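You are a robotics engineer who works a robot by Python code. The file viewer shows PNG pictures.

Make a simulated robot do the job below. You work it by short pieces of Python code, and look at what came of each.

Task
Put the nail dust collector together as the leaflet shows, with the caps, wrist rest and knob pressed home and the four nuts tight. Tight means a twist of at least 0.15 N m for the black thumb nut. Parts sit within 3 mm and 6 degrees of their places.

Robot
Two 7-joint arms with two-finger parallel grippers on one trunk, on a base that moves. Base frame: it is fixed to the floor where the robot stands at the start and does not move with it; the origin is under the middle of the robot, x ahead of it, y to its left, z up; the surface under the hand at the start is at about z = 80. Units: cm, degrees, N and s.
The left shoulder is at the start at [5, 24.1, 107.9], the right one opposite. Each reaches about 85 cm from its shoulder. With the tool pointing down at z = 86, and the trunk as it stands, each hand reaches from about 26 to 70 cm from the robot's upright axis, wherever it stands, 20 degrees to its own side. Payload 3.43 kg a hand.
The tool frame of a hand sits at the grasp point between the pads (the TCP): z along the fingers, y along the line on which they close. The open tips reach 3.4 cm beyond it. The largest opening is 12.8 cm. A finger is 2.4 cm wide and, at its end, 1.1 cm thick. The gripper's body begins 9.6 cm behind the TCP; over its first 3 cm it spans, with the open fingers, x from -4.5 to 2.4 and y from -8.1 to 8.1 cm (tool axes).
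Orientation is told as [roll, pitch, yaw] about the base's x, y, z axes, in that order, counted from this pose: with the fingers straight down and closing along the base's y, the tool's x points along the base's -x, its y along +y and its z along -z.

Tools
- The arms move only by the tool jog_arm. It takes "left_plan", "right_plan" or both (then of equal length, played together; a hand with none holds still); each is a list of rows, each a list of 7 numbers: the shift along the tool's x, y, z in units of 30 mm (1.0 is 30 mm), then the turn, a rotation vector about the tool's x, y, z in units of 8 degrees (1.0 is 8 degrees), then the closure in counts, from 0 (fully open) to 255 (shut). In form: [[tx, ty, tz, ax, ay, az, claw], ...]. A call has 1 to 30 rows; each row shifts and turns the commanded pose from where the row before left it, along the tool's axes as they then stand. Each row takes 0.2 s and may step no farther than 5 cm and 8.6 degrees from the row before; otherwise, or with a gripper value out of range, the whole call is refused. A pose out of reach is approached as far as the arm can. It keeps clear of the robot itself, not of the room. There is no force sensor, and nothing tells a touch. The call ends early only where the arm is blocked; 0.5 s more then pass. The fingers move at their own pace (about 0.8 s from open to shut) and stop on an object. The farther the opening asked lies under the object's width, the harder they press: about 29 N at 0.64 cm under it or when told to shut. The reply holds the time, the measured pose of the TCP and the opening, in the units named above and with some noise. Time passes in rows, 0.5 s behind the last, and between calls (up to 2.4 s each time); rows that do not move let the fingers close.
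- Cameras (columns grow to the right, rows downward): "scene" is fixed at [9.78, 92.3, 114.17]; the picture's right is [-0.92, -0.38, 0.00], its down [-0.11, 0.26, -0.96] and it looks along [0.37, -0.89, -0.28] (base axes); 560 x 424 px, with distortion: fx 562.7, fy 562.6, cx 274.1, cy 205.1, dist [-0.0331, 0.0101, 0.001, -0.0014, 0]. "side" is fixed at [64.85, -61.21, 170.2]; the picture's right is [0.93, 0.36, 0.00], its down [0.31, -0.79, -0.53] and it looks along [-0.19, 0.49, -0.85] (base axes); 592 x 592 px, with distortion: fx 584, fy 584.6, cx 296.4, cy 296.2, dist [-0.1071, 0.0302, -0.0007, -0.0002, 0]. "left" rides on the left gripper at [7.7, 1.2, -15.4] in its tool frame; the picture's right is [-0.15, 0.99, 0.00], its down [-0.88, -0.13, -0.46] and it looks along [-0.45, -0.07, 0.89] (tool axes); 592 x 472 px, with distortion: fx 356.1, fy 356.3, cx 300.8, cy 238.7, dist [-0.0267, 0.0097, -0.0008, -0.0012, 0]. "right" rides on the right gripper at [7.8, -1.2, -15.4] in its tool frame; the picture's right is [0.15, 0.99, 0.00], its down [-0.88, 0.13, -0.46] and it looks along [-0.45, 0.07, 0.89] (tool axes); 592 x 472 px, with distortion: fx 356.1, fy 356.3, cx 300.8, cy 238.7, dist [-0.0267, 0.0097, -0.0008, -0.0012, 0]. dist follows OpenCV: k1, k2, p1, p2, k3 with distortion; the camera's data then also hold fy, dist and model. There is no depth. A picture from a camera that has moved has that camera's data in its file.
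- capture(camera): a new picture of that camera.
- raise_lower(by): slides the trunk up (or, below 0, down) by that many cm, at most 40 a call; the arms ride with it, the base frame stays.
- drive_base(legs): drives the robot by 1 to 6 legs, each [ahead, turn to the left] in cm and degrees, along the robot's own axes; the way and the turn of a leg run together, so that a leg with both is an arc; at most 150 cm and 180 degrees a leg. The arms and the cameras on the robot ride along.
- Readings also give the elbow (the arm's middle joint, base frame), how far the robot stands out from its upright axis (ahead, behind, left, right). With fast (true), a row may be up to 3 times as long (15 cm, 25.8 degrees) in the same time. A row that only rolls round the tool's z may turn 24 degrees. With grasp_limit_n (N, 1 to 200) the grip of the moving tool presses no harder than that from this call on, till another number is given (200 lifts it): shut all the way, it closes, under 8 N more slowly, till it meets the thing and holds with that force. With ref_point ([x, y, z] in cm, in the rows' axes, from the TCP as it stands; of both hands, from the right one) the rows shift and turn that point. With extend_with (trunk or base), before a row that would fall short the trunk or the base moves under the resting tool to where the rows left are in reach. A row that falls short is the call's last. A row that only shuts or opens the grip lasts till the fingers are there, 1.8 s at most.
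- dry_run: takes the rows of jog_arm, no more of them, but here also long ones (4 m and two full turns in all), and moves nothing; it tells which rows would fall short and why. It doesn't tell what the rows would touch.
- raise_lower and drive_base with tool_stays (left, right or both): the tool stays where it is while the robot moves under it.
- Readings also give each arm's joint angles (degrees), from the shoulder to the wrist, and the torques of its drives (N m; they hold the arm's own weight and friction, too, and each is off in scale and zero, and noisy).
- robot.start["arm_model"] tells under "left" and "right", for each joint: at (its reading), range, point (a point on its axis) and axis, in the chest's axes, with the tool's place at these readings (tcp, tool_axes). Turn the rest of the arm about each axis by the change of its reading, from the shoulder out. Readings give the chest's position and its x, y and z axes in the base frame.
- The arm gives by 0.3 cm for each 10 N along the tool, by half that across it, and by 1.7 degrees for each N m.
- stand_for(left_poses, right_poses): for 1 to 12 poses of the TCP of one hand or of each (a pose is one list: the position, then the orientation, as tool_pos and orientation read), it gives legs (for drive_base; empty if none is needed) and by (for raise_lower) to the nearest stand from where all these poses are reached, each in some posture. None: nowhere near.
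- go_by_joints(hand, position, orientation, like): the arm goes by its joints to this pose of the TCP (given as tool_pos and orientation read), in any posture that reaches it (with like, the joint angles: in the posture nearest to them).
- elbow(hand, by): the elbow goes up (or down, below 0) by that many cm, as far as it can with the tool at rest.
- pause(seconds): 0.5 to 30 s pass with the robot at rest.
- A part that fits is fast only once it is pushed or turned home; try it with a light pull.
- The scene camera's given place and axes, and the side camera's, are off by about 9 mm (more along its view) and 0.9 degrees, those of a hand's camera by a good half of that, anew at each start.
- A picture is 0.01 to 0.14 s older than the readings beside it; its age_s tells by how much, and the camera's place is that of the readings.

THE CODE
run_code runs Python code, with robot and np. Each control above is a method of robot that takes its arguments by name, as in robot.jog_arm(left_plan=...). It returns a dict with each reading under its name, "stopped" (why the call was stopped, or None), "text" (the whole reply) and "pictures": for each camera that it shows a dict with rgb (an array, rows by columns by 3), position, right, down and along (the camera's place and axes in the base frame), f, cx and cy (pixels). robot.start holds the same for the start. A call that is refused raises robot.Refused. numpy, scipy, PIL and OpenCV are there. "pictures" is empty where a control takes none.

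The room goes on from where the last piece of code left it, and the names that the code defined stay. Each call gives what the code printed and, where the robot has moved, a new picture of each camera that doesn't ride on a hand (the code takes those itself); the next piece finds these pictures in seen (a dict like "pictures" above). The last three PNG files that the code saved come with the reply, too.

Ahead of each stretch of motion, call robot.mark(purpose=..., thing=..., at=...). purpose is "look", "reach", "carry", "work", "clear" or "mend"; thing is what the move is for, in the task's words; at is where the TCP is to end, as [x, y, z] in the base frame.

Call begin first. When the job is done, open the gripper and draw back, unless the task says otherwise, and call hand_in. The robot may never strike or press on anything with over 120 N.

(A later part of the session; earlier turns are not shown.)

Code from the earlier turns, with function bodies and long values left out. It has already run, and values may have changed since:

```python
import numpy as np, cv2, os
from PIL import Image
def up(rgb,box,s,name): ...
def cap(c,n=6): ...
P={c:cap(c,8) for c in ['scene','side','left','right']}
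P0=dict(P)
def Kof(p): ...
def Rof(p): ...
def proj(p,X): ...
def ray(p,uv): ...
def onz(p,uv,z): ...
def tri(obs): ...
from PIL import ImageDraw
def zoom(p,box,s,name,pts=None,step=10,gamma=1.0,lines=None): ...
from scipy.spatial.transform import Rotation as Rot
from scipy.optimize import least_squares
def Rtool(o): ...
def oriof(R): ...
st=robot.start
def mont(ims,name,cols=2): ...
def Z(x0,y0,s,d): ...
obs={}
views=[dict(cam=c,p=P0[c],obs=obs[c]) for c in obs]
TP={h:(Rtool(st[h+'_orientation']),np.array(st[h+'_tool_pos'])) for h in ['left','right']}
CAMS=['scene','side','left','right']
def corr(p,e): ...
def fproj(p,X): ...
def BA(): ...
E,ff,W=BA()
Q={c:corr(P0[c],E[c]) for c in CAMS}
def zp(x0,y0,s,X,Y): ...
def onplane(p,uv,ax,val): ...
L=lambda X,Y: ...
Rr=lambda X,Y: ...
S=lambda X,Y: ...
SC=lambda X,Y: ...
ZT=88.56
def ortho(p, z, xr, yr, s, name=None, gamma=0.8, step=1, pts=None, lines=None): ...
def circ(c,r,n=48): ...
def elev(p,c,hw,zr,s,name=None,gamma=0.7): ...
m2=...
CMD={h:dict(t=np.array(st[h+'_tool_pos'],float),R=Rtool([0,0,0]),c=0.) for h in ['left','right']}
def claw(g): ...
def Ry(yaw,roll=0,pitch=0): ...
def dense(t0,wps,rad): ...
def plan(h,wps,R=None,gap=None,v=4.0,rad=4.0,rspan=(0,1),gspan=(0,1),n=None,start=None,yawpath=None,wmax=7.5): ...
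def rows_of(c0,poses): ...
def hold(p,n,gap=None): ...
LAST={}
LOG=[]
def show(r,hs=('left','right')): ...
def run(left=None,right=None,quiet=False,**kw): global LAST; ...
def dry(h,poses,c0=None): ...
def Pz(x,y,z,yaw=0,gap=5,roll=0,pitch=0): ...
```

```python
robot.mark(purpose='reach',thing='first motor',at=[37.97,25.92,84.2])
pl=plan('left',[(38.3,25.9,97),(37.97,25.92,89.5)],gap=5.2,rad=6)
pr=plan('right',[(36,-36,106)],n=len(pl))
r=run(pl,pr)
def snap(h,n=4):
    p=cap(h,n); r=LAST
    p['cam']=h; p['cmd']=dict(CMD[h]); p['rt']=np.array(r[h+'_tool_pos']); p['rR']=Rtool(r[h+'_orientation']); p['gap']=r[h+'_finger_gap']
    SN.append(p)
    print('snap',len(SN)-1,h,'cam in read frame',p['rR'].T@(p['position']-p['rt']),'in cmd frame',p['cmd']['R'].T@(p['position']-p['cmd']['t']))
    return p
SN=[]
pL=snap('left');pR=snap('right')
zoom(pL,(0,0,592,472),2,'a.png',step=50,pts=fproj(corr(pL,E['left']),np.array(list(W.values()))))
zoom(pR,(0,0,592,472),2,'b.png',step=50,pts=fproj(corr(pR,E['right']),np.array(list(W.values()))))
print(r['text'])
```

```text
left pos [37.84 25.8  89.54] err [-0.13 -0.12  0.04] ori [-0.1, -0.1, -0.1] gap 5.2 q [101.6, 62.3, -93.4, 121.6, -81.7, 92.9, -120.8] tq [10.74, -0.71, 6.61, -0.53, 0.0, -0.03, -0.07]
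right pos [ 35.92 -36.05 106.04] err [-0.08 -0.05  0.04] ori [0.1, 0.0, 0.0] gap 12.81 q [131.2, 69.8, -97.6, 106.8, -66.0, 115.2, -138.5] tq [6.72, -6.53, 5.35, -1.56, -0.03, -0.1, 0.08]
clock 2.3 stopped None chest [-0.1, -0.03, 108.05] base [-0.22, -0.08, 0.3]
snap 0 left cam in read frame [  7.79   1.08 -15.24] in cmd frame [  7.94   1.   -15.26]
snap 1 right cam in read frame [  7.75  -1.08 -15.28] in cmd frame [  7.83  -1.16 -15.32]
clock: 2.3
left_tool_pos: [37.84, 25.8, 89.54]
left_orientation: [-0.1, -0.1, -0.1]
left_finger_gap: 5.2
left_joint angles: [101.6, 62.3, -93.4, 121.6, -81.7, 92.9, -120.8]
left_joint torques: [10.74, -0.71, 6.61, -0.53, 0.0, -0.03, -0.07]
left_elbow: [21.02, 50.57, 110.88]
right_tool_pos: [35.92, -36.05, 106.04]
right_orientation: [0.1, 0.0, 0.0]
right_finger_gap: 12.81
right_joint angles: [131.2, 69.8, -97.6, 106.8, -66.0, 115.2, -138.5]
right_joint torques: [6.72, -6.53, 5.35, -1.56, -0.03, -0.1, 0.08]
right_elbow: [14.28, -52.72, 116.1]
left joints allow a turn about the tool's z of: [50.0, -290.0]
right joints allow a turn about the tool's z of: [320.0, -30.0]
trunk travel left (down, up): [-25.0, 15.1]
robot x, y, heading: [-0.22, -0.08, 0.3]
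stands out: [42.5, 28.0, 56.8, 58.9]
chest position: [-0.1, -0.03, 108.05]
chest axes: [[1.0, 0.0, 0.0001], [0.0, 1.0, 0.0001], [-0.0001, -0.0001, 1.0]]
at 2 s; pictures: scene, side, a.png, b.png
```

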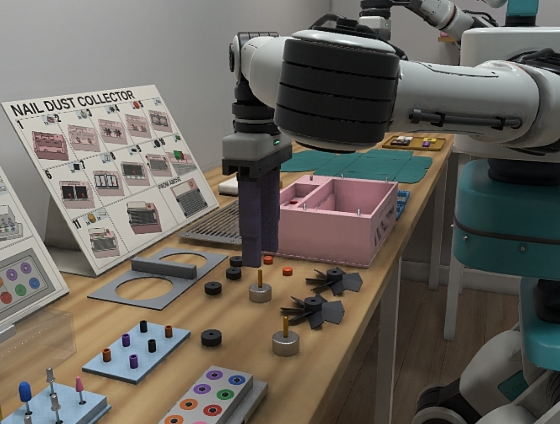

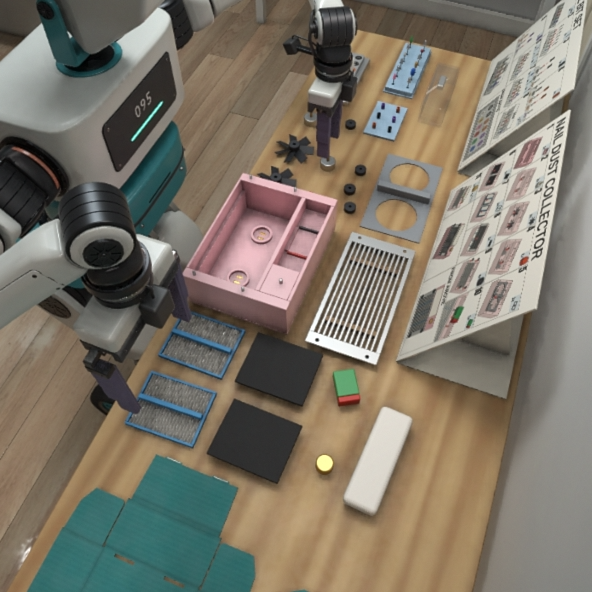

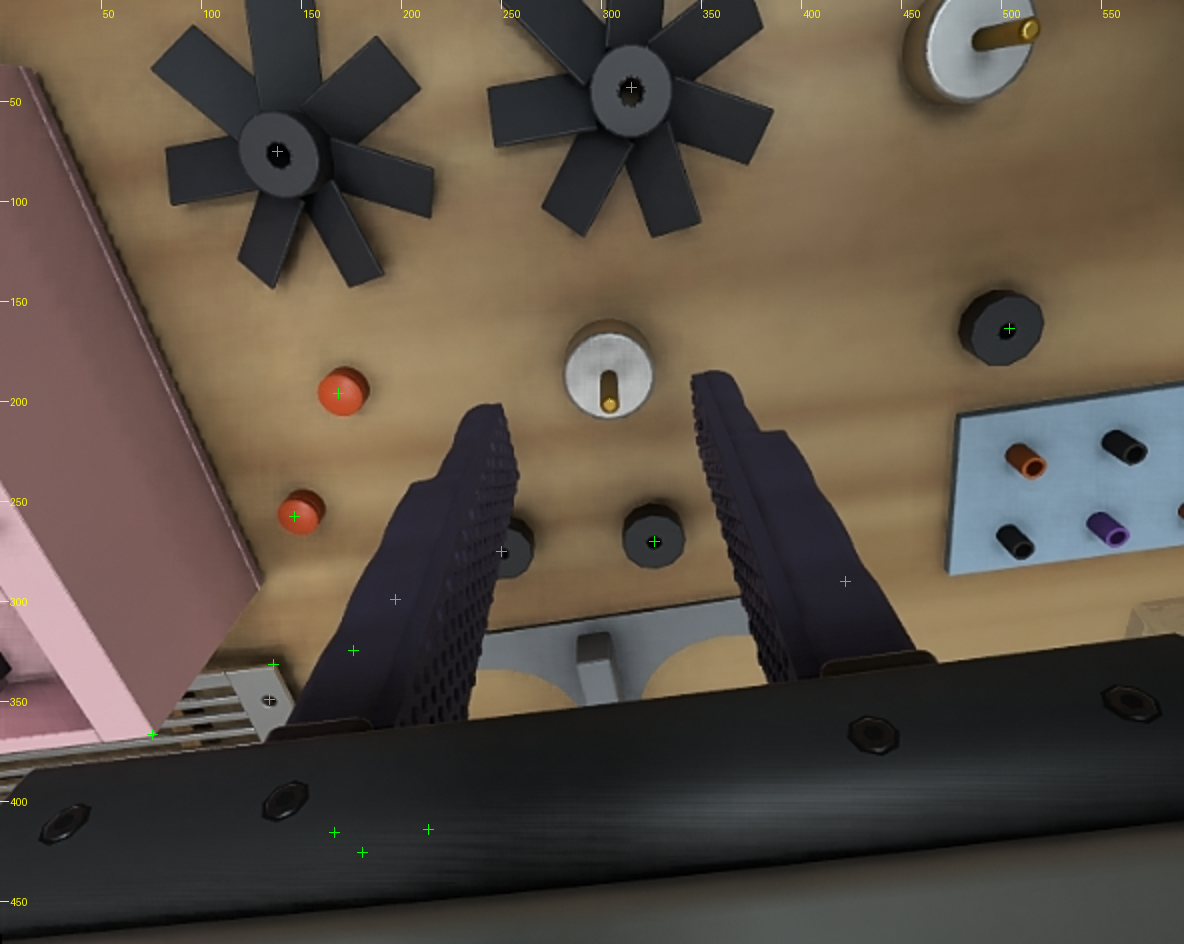

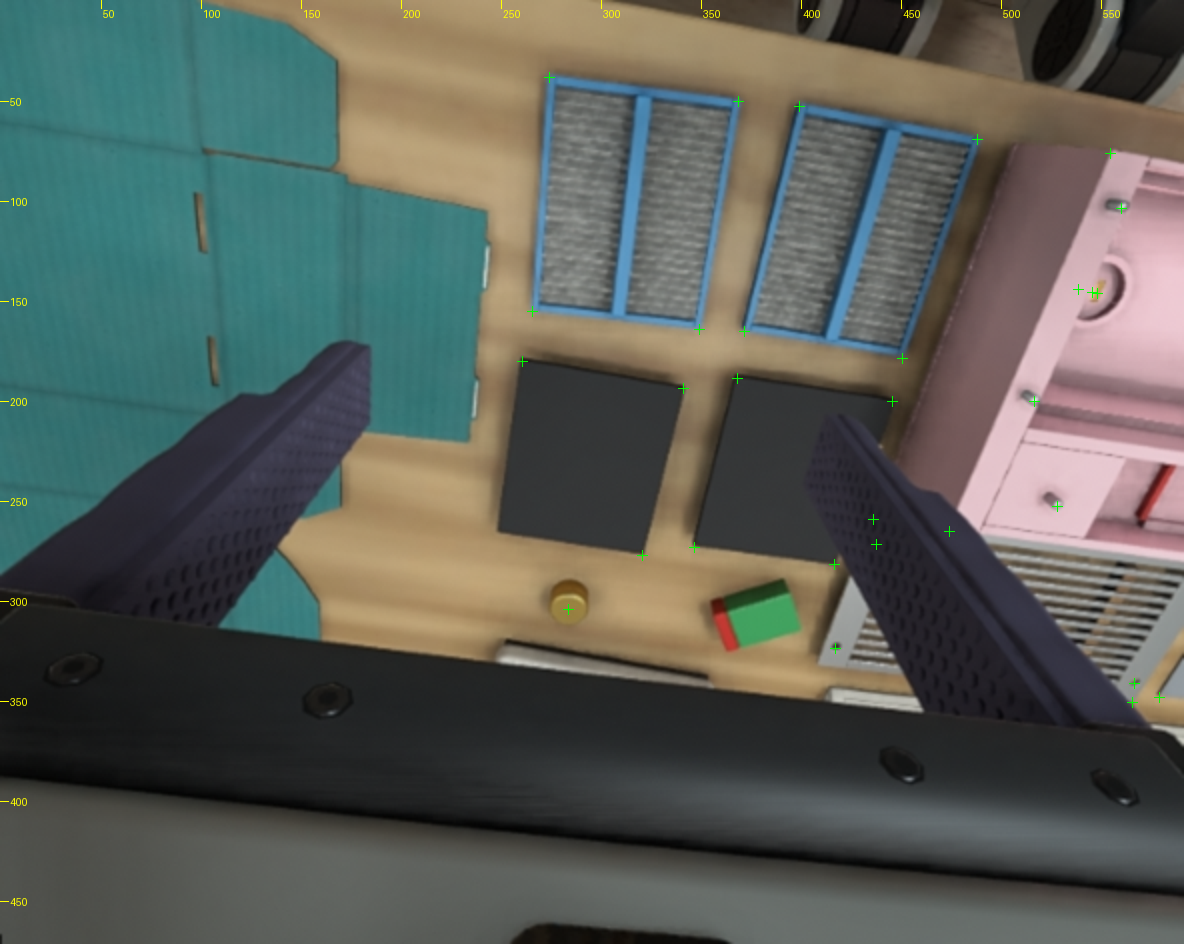

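```python
from scipy.ndimage import map_coordinates, gaussian_filter1d
def samp(p,X):
    uv=fproj(p,X.reshape(-1,3))
    img=p['rgb'].astype(np.float32)
    o=np.stack([map_coordinates(img[...,k],[uv[:,1],uv[:,0]],order=1,mode='constant',cval=np.nan) for k in range(3)],-1)
    return o.reshape(X.shape[:-1]+(3,))
def edge_off(p,Xs,Ns,w,sign=0,m=41):
    """offset along Ns (cm) of the strongest colour edge; sign>0: brighter along N"""
    ts=np.linspace(-w,w,m)
    I=samp(p,Xs[:,None,:]+Ns[:,None,:]*ts[None,:,None])
    ppc=np.linalg.norm(fproj(p,Xs+Ns*0.01)-fproj(p,Xs),axis=1).mean()/0.01
    sig=max(0.6/ppc/(ts[1]-ts[0]),0.5)
    G=gaussian_filter1d(np.nan_to_num(I),sig,axis=1,order=1,mode='nearest')
    g=np.linalg.norm(G,axis=2) if sign==0 else sign*G.sum(2)/1.73
    g[np.isnan(I).any((1,2))]=0
    k=np.clip(g.argmax(1),1,m-2); i=np.arange(len(k))
    a,b,c=g[i,k-1],g[i,k],g[i,k+1]
    den=a-2*b+c; dd=np.where(den<-1e-9,0.5*(a-c)/np.where(den<-1e-9,den,-1),0)
    st_=b/(ts[1]-ts[0])/ppc
    ok=(g.argmax(1)>0)&(g.argmax(1)<m-1)&(st_>2)
    return ts[k]+np.clip(dd,-1,1)*(ts[1]-ts[0]),np.where(ok,st_,0)
def fitcirc(p,c,r,w=0.25,sign=0,arcs=None,fixr=False,it=3,ax=None):
    c=np.array(c,float)
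    a=np.radians(np.arange(0,360,5.)) if arcs is None else np.radians(np.concatenate([np.arange(x,y,4.) for x,y in arcs]))
    N=np.c_[np.cos(a),np.sin(a),0*a]
    for k in range(it):
        o,s=edge_off(p,c+r*N,N,w if k==0 else max(w*0.6,0.12),sign)
        ok=s>0
        A=np.c_[N[:,:2],np.ones(len(a))*(0 if fixr else 1)][ok]
        x=least_squares(lambda x:np.r_[A@x-o[ok],x[2]*1e-3],np.zeros(3),loss='cauchy',f_scale=0.025).x
        c[:2]+=x[:2]; r+=x[2]
    e=A@x-o[ok]
    return c,r,float(np.median(np.abs(e))),float((np.abs(e)<0.05).sum()/len(a))
qL=corr(pL,E['left']); q0=Q['left']
for n,c,r,sg in [('M1top',[37.97,25.92,81.7],1.5,-1),('F1h',W['F1'],0.3,1),('F2h',W['F2'],0.3,1),('F1',W['F1'],1.15,-1),('F2',W['F2'],1.15,-1),('N3h',W['N3'],0.28,1),('N4h',W['N4'],0.28,1),('C1',[41.92,13.08,80.5],0.8,0),('C2',[37.4,16.33,80.5],0.8,0)]:
    print(n,fitcirc(qL,c,r,sign=sg))
    if n[0]!='F': print('   first view',fitcirc(q0,c,r,sign=sg))
mont([ortho(qL,81.7,(35,41),(23,29),100),ortho(qL,81.9,(26.6,32.6),(24.9,30.9),100,gamma=0.5),ortho(qL,81.2,(35.6,41.6),(36.5,42.5),100,gamma=0.5),ortho(qL,81.7,(26.7,32.7),(34.8,40.8),100)],'a.png')
```

```text
M1top (array([38.02, 25.93, 81.7 ]), np.float64(1.459172928244079), 0.008259990248055061, 1.0)
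   first view (array([37.97, 25.93, 81.7 ]), np.float64(1.4651347738143925), 0.0062620934143781904, 1.0)
F1h (array([29.71, 17.42, 81.92]), np.float64(0.34867739084841953), 0.0066537939252757, 1.0)
F2h (array([29.72, 27.85, 81.9 ]), np.float64(0.36016630724144216), 0.01840400275059035, 1.0)
F1 (array([29.72, 17.44, 81.92]), np.float64(1.141243994786366), 0.007163653931879595, 0.9861111111111112)
F2 (array([29.71, 27.84, 81.9 ]), np.float64(1.1374576130077907), 0.0057339322861648685, 1.0)
N3h (array([45.1 , 26.62, 81.25]), np.float64(0.28367163392558614), 0.007650858914085248, 1.0)
   first view (array([45.06, 26.64, 81.25]), np.float64(0.2757419978883606), 0.00770703479645065, 1.0)
N4h (array([38.68, 39.46, 81.2 ]), np.float64(0.2832568671266649), 0.00580758778047751, 1.0)
   first view (array([38.61, 39.54, 81.2 ]), np.float64(0.28027351457900873), 0.006052759301646433, 1.0)
C1 (array([41.97, 13.04, 80.5 ]), np.float64(1.0175019364934867), 0.04903966094493911, 0.5)
   first view (array([42.01, 13.09, 80.5 ]), np.float64(0.851852623072636), 0.013762658177413385, 0.9722222222222222)
C2 (array([37.49, 16.38, 80.5 ]), np.float64(0.9593312092563759), 0.05678872534440367, 0.4583333333333333)
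   first view (array([37.45, 16.35, 80.5 ]), np.float64(0.8291946141182734), 0.009224701621596259, 1.0)
at 2 s; pictures: a.png
```

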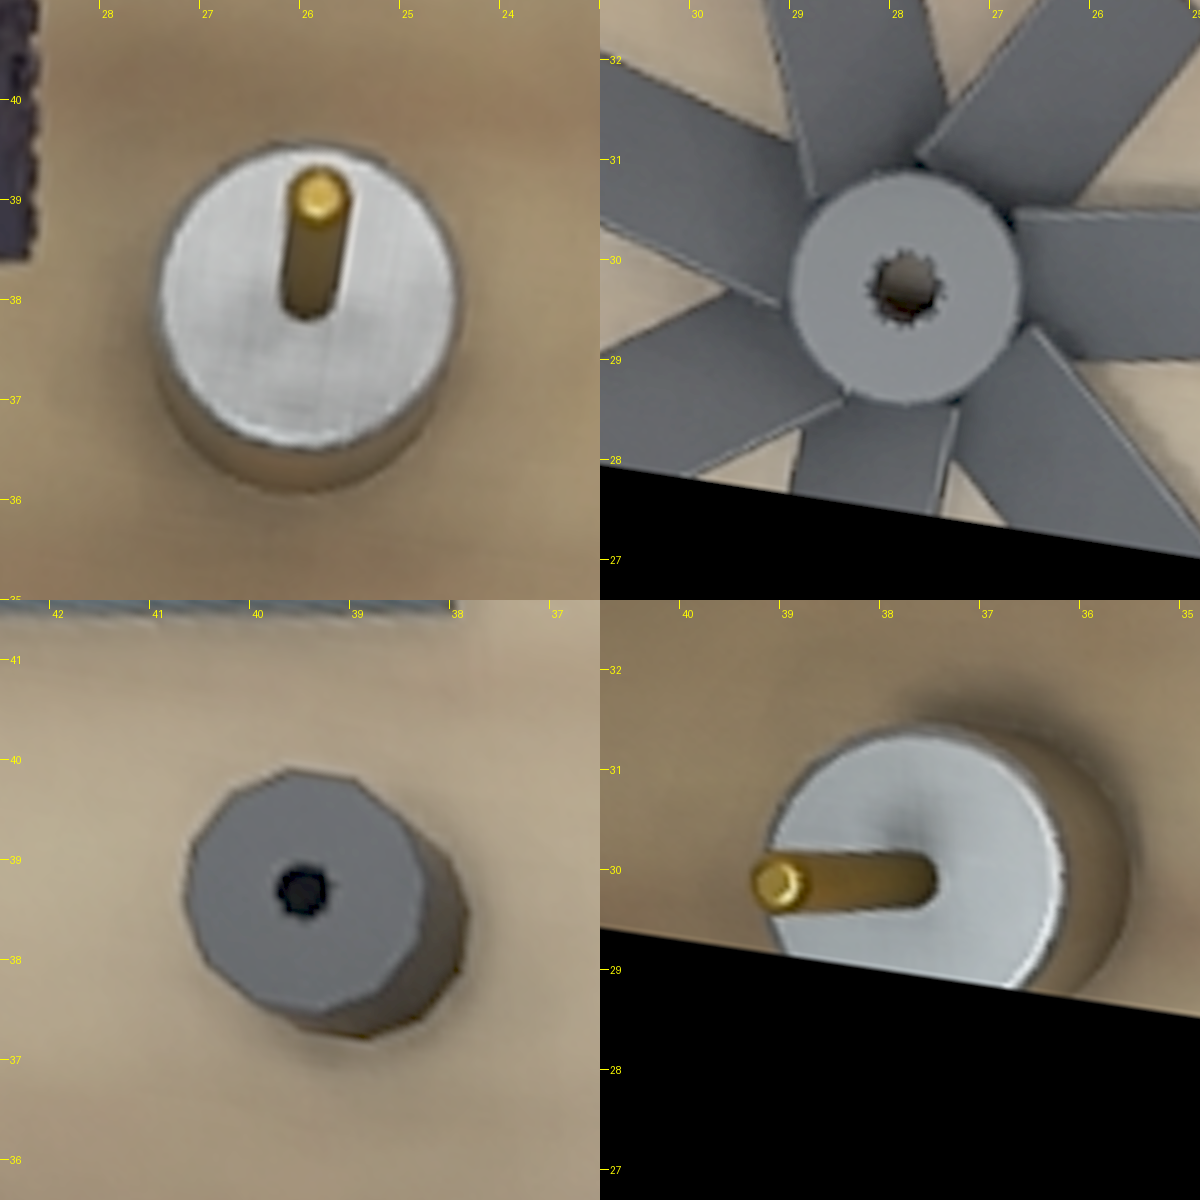

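```python
TC={}
for h in ['left','right']:
    R,t=TP[h]; q=Q[h]
    TC[h]=(Rof(q)@R, R.T@(q['position']-t))   # tool->cam rotation, camera place in the tool
def tool_of(q,h):
    Rct,c=TC[h]; R=Rof(q).T@Rct
    return R,q['position']-R@c
R,t=tool_of(qL,'left'); print(t,oriof(R))
off=t-CMD['left']['t']
tgt=np.array([38.02,25.93,84.2])-off
pl=plan('left',[tgt+[0,0,2.5],tgt],v=2.5,rad=1.5)
pl+=hold(pl[-1],1,gap=0)
r=run(pl)
pL=snap('left'); qL=corr(pL,E['left'])
R,t=tool_of(qL,'left'); print(t,oriof(R))
print(fitcirc(qL,[38.02,25.93,81.7],1.46,sign=-1,arcs=[(-40,40),(140,220)]))
zoom(pL,(0,0,592,472),2,'a.png',step=50,pts=fproj(qL,np.array(list(W.values()))))
zoom(pL,(240,150,360,270),8,'b.png',gamma=0.7)
```

```text
[37.95 25.71 89.49] [-0.13 -0.07 -0.06]
left pos [37.99 26.12 84.16] err [-0.05 -0.02 -0.05] ori [-0.1, 0.0, -0.1] gap 3.07 q [95.1, 62.8, -96.5, 122.1, -88.9, 87.1, -121.0] tq [11.02, -0.25, 7.63, 0.23, 0.13, 0.13, 0.09]
clock 4.0 stopped None chest [-0.09, -0.02, 108.04] base [-0.22, -0.08, 0.3]
snap 2 left cam in read frame [  7.78   1.1  -15.36] in cmd frame [  7.83   1.12 -15.31]
[38.09 26.05 84.23] [-0.11  0.07 -0.1 ]
(array([38.06, 26.05, 81.7 ]), np.float64(1.4784075864438453), 0.006503978560258772, 0.875)
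at 4 s; pictures: scene, side, a.png, b.png
```

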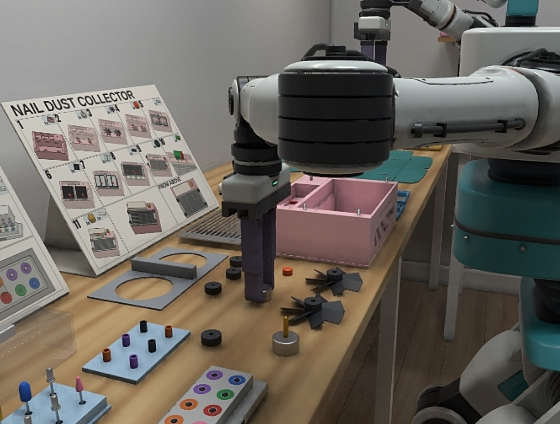

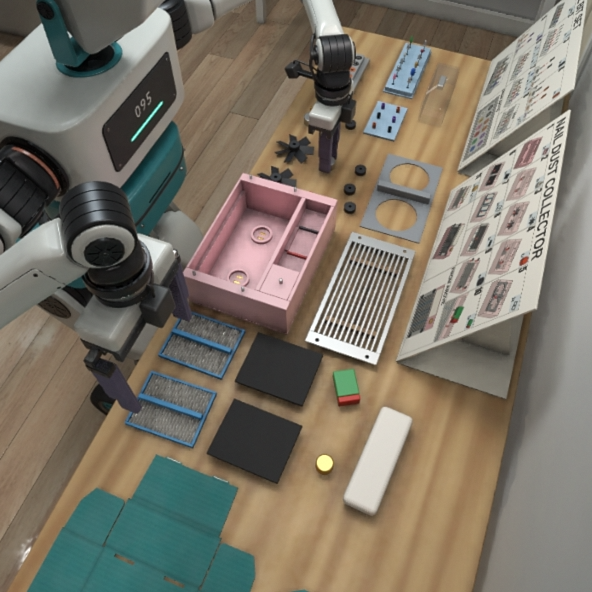

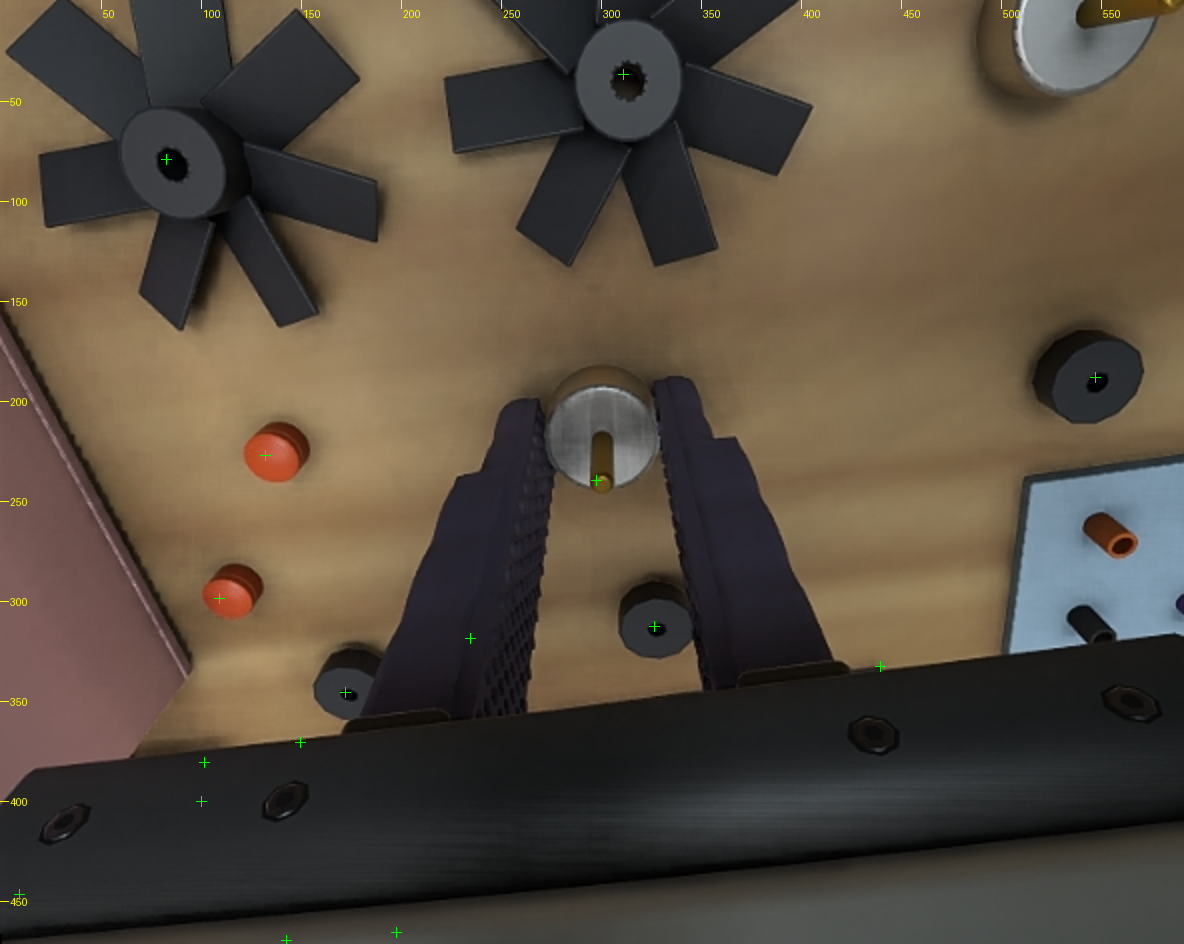

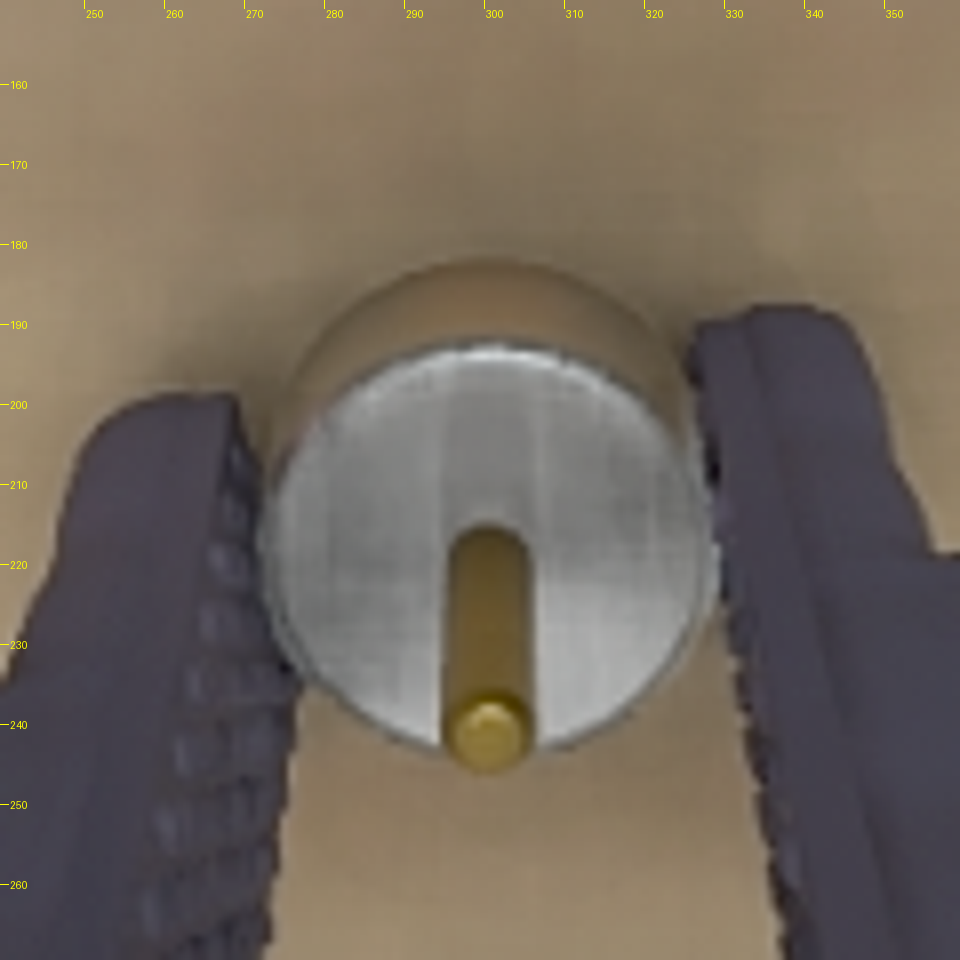

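```python
robot.mark(purpose='carry',thing='first motor',at=[32.58,-7.97,84.9])
pl=plan('left',[(38.0,26.0,96.5),(32.6,-7.95,96.5),(32.6,-7.95,87.0)],v=4,rad=[7,5])
r=run(pl)
pL=snap('left'); qL=corr(pL,E['left'])
R,t=tool_of(qL,'left'); print(t,oriof(R))
zoom(pL,(0,0,592,472),2,'a.png',step=50,pts=fproj(qL,np.array(list(W.values()))))
zoom(pL,(240,150,360,270),8,'b.png',gamma=0.9)
```

```text
left pos [32.52 -7.89 87.06] err [-0.08  0.06  0.06] ori [-0.1, 0.0, -0.1] gap 3.07 q [103.4, -0.7, -97.1, 99.8, -77.8, 80.7, -81.5] tq [13.12, 2.1, 7.95, -0.93, 0.01, -0.04, 0.04]
clock 7.9 stopped None chest [-0.09, -0.02, 108.09] base [-0.22, -0.08, 0.3]
snap 3 left cam in read frame [  7.72   1.09 -15.21] in cmd frame [  7.8    1.19 -15.27]
[32.66 -7.95 86.97] [-0.04  0.15 -0.1 ]
at 8 s; pictures: scene, side, a.png, b.png
```

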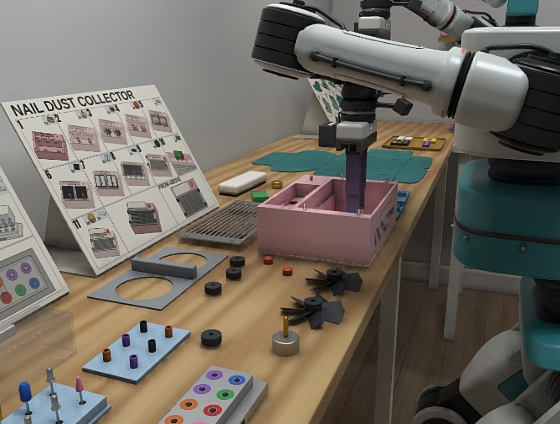

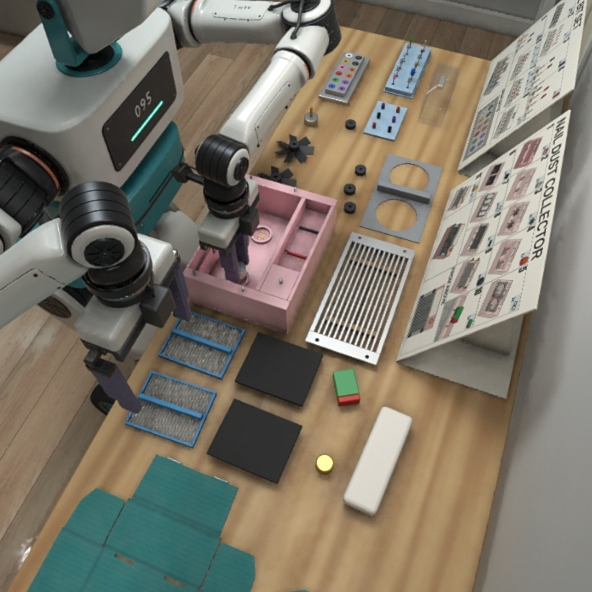

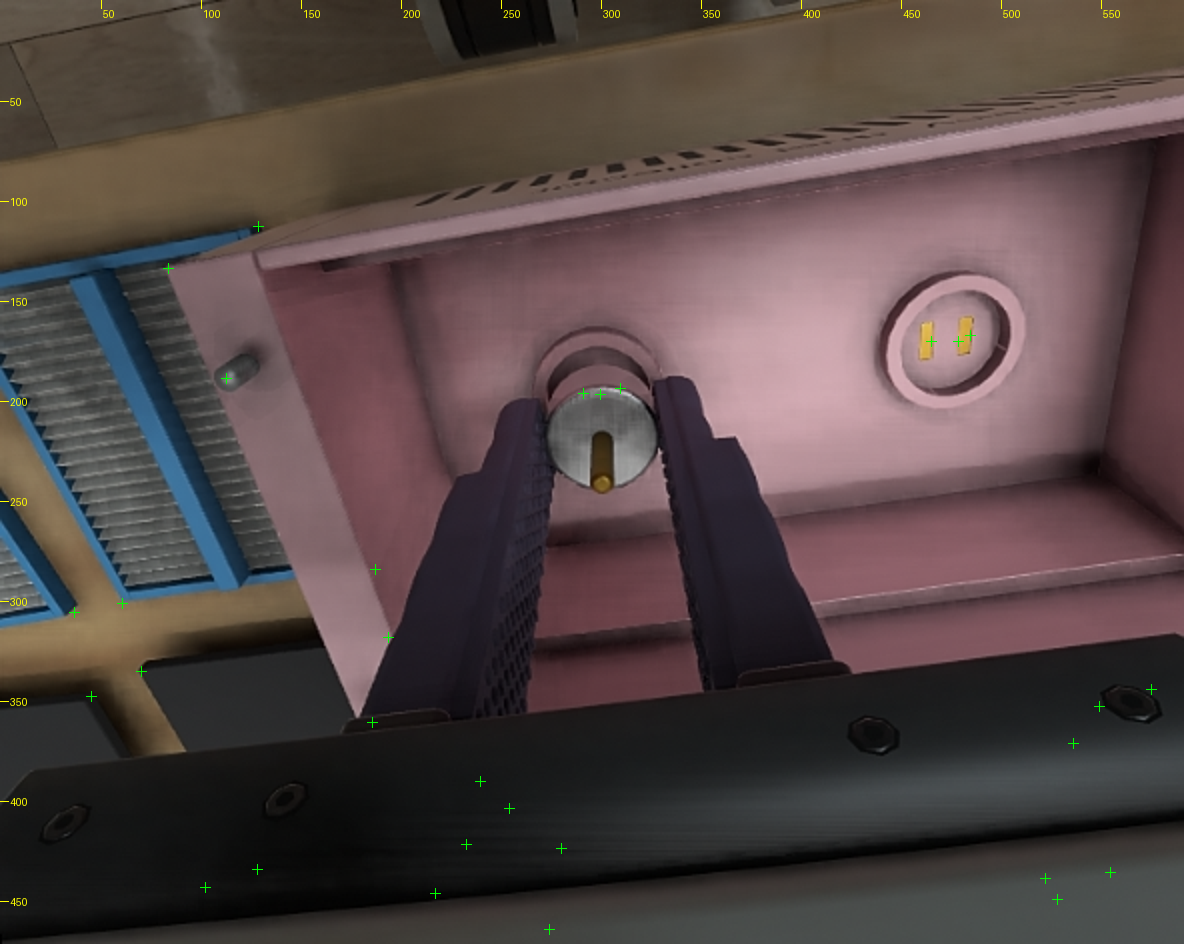

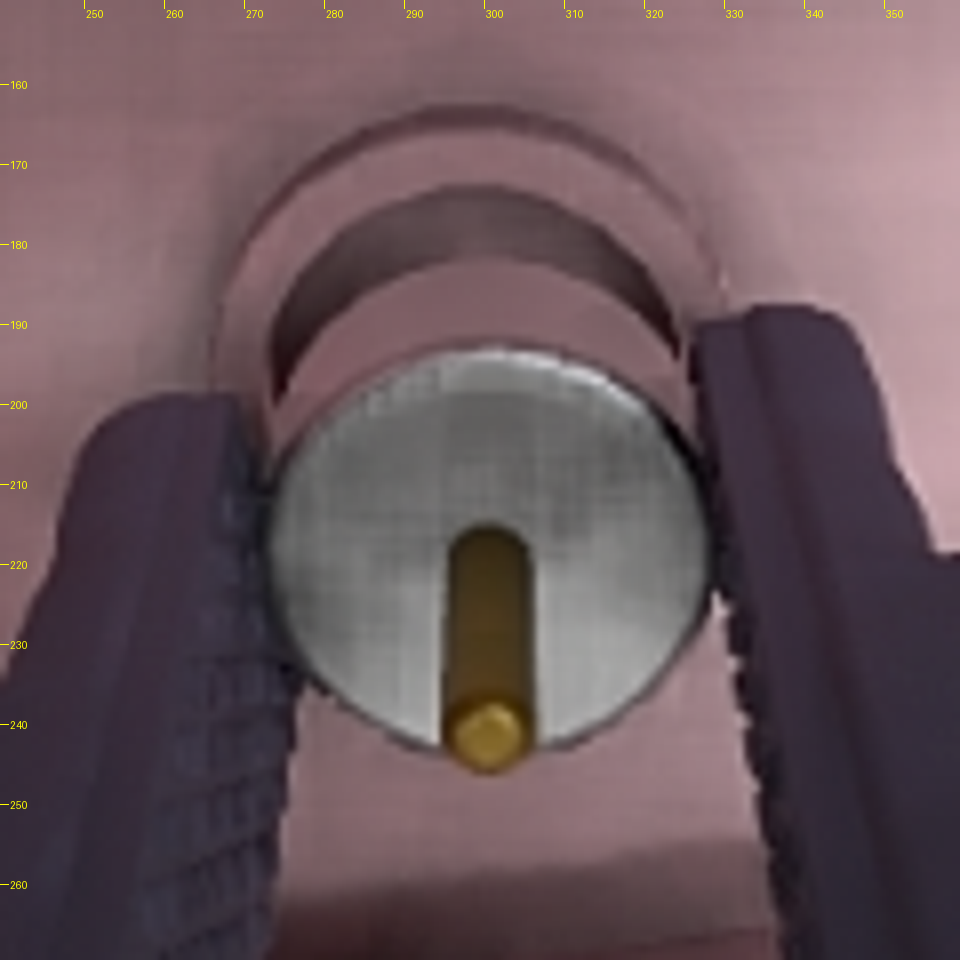

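```python
G=dict(x0=26.05,x1=26.43,x2=38.78,x3=39.57,x4=44.52,x5=45.08,y0=-15.17,y1=-13.43,yb=-7.48,y2=8.45,y3=10.2,zt=88.56,yaw=0.,
       rx=32.58,ryL=2.99,ryR=-7.97,rz=81.2,ri=1.67,ro=2.1)
HC=np.array([35.5,-2.5,0])
def h2w(X,g):
    a=np.radians(g['yaw']);c,s=np.cos(a),np.sin(a); X=np.atleast_2d(np.array(X,float))-HC
    return np.c_[c*X[:,0]-s*X[:,1],s*X[:,0]+c*X[:,1],X[:,2]]+HC+np.array([g.get('dx',0),g.get('dy',0),0])
def w2h(X,g):
    a=-np.radians(g['yaw']);c,s=np.cos(a),np.sin(a); X=np.atleast_2d(np.array(X,float))-HC-np.array([g.get('dx',0),g.get('dy',0),0])
    return np.c_[c*X[:,0]-s*X[:,1],s*X[:,0]+c*X[:,1],X[:,2]]+HC
# lines: (axis, key, lo, hi, sign: side on which the bright rim lies)
LINES=[(0,'x0','y0','y3',1),(0,'x1','y1','y2',-1),(0,'x2','y1','y2',1),(0,'x3','yb','y2',-1),(0,'x4','yb','y2',1),(0,'x5','y0','y3',-1),
       (1,'y0','x0','x5',1),(1,'y1','x1','x2',-1),(1,'y2','x1','x2',1),(1,'y2','x3','x4',1),(1,'yb','x3','x4',-1),(1,'y3','x0','x5',-1)]
def handmask(p,extra=None):
    """True where the hand (body, fingers) covers the picture"""
    m=np.zeros(p['rgb'].shape[:2],np.uint8); h=p.get('cam')
    if h not in('left','right'): return m>0
    body=[(0,378),(592,310),(592,472),(0,472)] if h=='left' else [(0,290),(592,362),(592,472),(0,472)]
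    cv2.fillPoly(m,[np.int32(body)],1)
    Rct,c=TC[h]; q=dict(p); q['position']=c; q['right'],q['down'],q['along']=Rct
    g=p['gap']/2
    for s in(-1,1):
        pts=np.array([[x,s*(g+y),z] for x in(-1.35,1.35) for y,z in((-0.1,3.5),(1.25,3.5),(1.9,0),(2.6,-6),(-0.1,-6))])
        cv2.fillConvexPoly(m,cv2.convexHull(np.int32(fproj(q,pts))),1)
    if extra is not None: cv2.fillConvexPoly(m,cv2.convexHull(np.int32(fproj(q,extra))),1)
    return cv2.dilate(m,np.ones((5,5),np.uint8))>0
def vis(p,uv,mask):
    H,Wd=mask.shape; ok=(uv[:,0]>4)&(uv[:,0]<Wd-5)&(uv[:,1]>4)&(uv[:,1]<H-5)
    ii=np.clip(np.round(uv).astype(int),0,[Wd-1,H-1]); return ok&~mask[ii[:,1],ii[:,0]]
def nrm(p,uv): return np.c_[cv2.undistortPoints(np.array(uv,float).reshape(-1,1,2),Kof(p),np.array(p['dist'],float)).reshape(-1,2),np.ones(len(uv))]
def meas_edges(q,g,mask,wpx=3.0,rings=('L','R'),lines=None):
    out=[]
    for li,(ax,k,lo,hi,sg) in enumerate(LINES):
        if lines is not None and li not in lines: continue
        s=np.arange(g[lo]+0.4,g[hi]-0.4,0.4); X=np.zeros((len(s),3)); X[:,ax]=g[k]; X[:,1-ax]=s; X[:,2]=g['zt']
        N=np.zeros_like(X); N[:,ax]=1; Xw=h2w(X,g); N=h2w(X+N,g)-Xw
        front=((Xw-q['position'])@q['along'])>5
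        ok=vis(q,fproj(q,Xw),mask)&front
        if ok.sum()<4: continue
        Xw,N=Xw[ok],N[ok]; T=np.cross(N,[0,0,1])
        a=(fproj(q,Xw+N*.01)-fproj(q,Xw))/.01; b=(fproj(q,Xw+T*.01)-fproj(q,Xw))/.01
        ppc=np.abs(a[:,0]*b[:,1]-a[:,1]*b[:,0])/np.linalg.norm(b,axis=1)
        o,s_=edge_off(q,Xw,N,wpx/ppc.mean(),sg); ok=s_>4
        if ok.sum()<4: continue
        uv=fproj(q,(Xw+N*o[:,None])[ok]); out.append(dict(type='line',ax=ax,k=k,n=nrm(q,uv),uv=uv,ppc=ppc[ok]))
    a=np.radians(np.arange(0,360,10.)); N=np.c_[np.cos(a),np.sin(a),0*a]
    for rn in rings:
        c=h2w([g['rx'],g['ry'+rn],g['rz']],g)[0]
        for k,sg in(('ri',1),('ro',-1)):
            Xw=c+g[k]*N; ok=vis(q,fproj(q,Xw),mask)
            # not behind a wall
            tt=(g['zt']-Xw[:,2])/(q['position'][2]-Xw[:,2]); Y=w2h(Xw+(q['position']-Xw)*tt[:,None],g)
            ok&=(Y[:,0]>g['x1']+.3)&(Y[:,0]<g['x2']-.3)&(Y[:,1]>g['y1']+.3)&(Y[:,1]<g['y2']-.3)
            if ok.sum()<4: continue
            ppc=np.linalg.norm(fproj(q,Xw+N*.01)-fproj(q,Xw),axis=1)/.01
            o,s_=edge_off(q,Xw[ok],N[ok],min(0.25,wpx/ppc.mean()),sg); k2=s_>4
            if k2.sum()<4: continue
            uv=fproj(q,(Xw[ok]+N[ok]*o[:,None])[k2]); out.append(dict(type='ring',rn=rn,k=k,n=nrm(q,uv),uv=uv,ppc=ppc[ok][k2]))
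    return out
def edge_res(q,g,eds):
    r=[];R=Rof(q)
    for e in eds:
        d=e['n']@R; z=g['zt'] if e['type']=='line' else g['rz']
        X=w2h(q['position']+d*((z-q['position'][2])/d[:,2])[:,None],g)
        if e['type']=='line': r.append((X[:,e['ax']]-g[e['k']])*e['ppc'])
        else: r.append((np.hypot(X[:,0]-g['rx'],X[:,1]-g['ry'+e['rn']])-g[e['k']])*e['ppc'])
    return np.concatenate(r) if r else np.zeros(0)
def cyl(c,r,z0,z1): return np.r_[circ([c[0],c[1],z0],r,16),circ([c[0],c[1],z1],r,16)]
for h in['left','right']:
    P0[h].update(cam=h,gap=12.8,rt=TP[h][1],rR=TP[h][0],cmd=dict(t=TP[h][1],R=TP[h][0]))
def cc(q,c,r,**k):
    o=fitcirc(q,c,r,**k); return tuple(fproj(q,o[0])[0])
# extra views
def addview(p,ob,extra=None,rings=('L','R'),edges=True):
    views.append(dict(cam=p['cam'],p=p,obs=ob,extra=extra,rings=rings,edges=edges))
views=views[:4]
for v in views: v.update(extra=None,rings=('L','R'),edges=v['cam'] in('left','right'))
q0=Q['left']
for n in['N1','N2','N3','N4']: views[1]['obs'][n]=cc(q0,W[n],0.28,sign=1)
views[1]['obs']['M1top']=cc(q0,[37.97,25.92,81.7],1.46,sign=-1)
q=corr(SN[0],E['left']); ob={n:cc(q,W[n]+[.1,0,0],0.28,sign=1) for n in['N3','N4']}; ob.update({n:cc(q,W[n]+[.1,0,0],1.14,sign=-1) for n in['F1','F2']})
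ob['M1top']=cc(q,[37.97,25.92,81.7],1.46,sign=-1); ob.update(Z(0,0,2,dict(Gnl=(269,701),M1=(610,404),M2=(1029,29))))
addview(SN[0],ob)
q=corr(SN[2],E['left']); ob={n:cc(q,W[n]+[.1,.1,0],0.28,sign=1) for n in['N2','N3','N4']}; ob.update({n:cc(q,W[n]+[.15,.1,0],1.14,sign=-1) for n in['F1','F2']})
addview(SN[2],ob,edges=False)
addview(SN[3],Z(0,0,2,dict(cL1=(926,341),cL2=(965,336))),extra=cyl([0,0],1.65,-0.2,4.3))
addview(SN[1],Z(0,0,2,dict(Gfr=(835,646),T2nr=(549,75),T2nl=(739,98),T2fl=(701,328),T2fr=(533,311),T1nr=(799,104),T1nl=(978,138),T1fl=(903,355),T1fr=(745,330),P2nr=(522,359),P2nl=(684,386),P2fl=(643,553),P1nr=(737,377),P1nl=(893,398),P1fr=(694,545))))
for v in views[4:]:
    if v['edges']:
        q=corr(v['p'],E[v['cam']]); m=handmask(v['p'],v['extra']); v['eds']=meas_edges(q,G,m,5)
for v in views[1:3]: v['eds']=meas_edges(Q[v['cam']],G,handmask(v['p']),3)
ims=[]
for v in [views[1],views[2],views[6],views[7]]:
    a=v['p']['rgb'].copy(); a[handmask(v['p'],v['extra'])]//=2
    for e in v['eds']:
        for u in np.int32(np.round(e['uv'])): a[u[1],u[0]]=(0,255,0)
    ims.append(Image.fromarray(a))
mont(ims,'a.png')
```

```text
at 8 s; pictures: a.png
```

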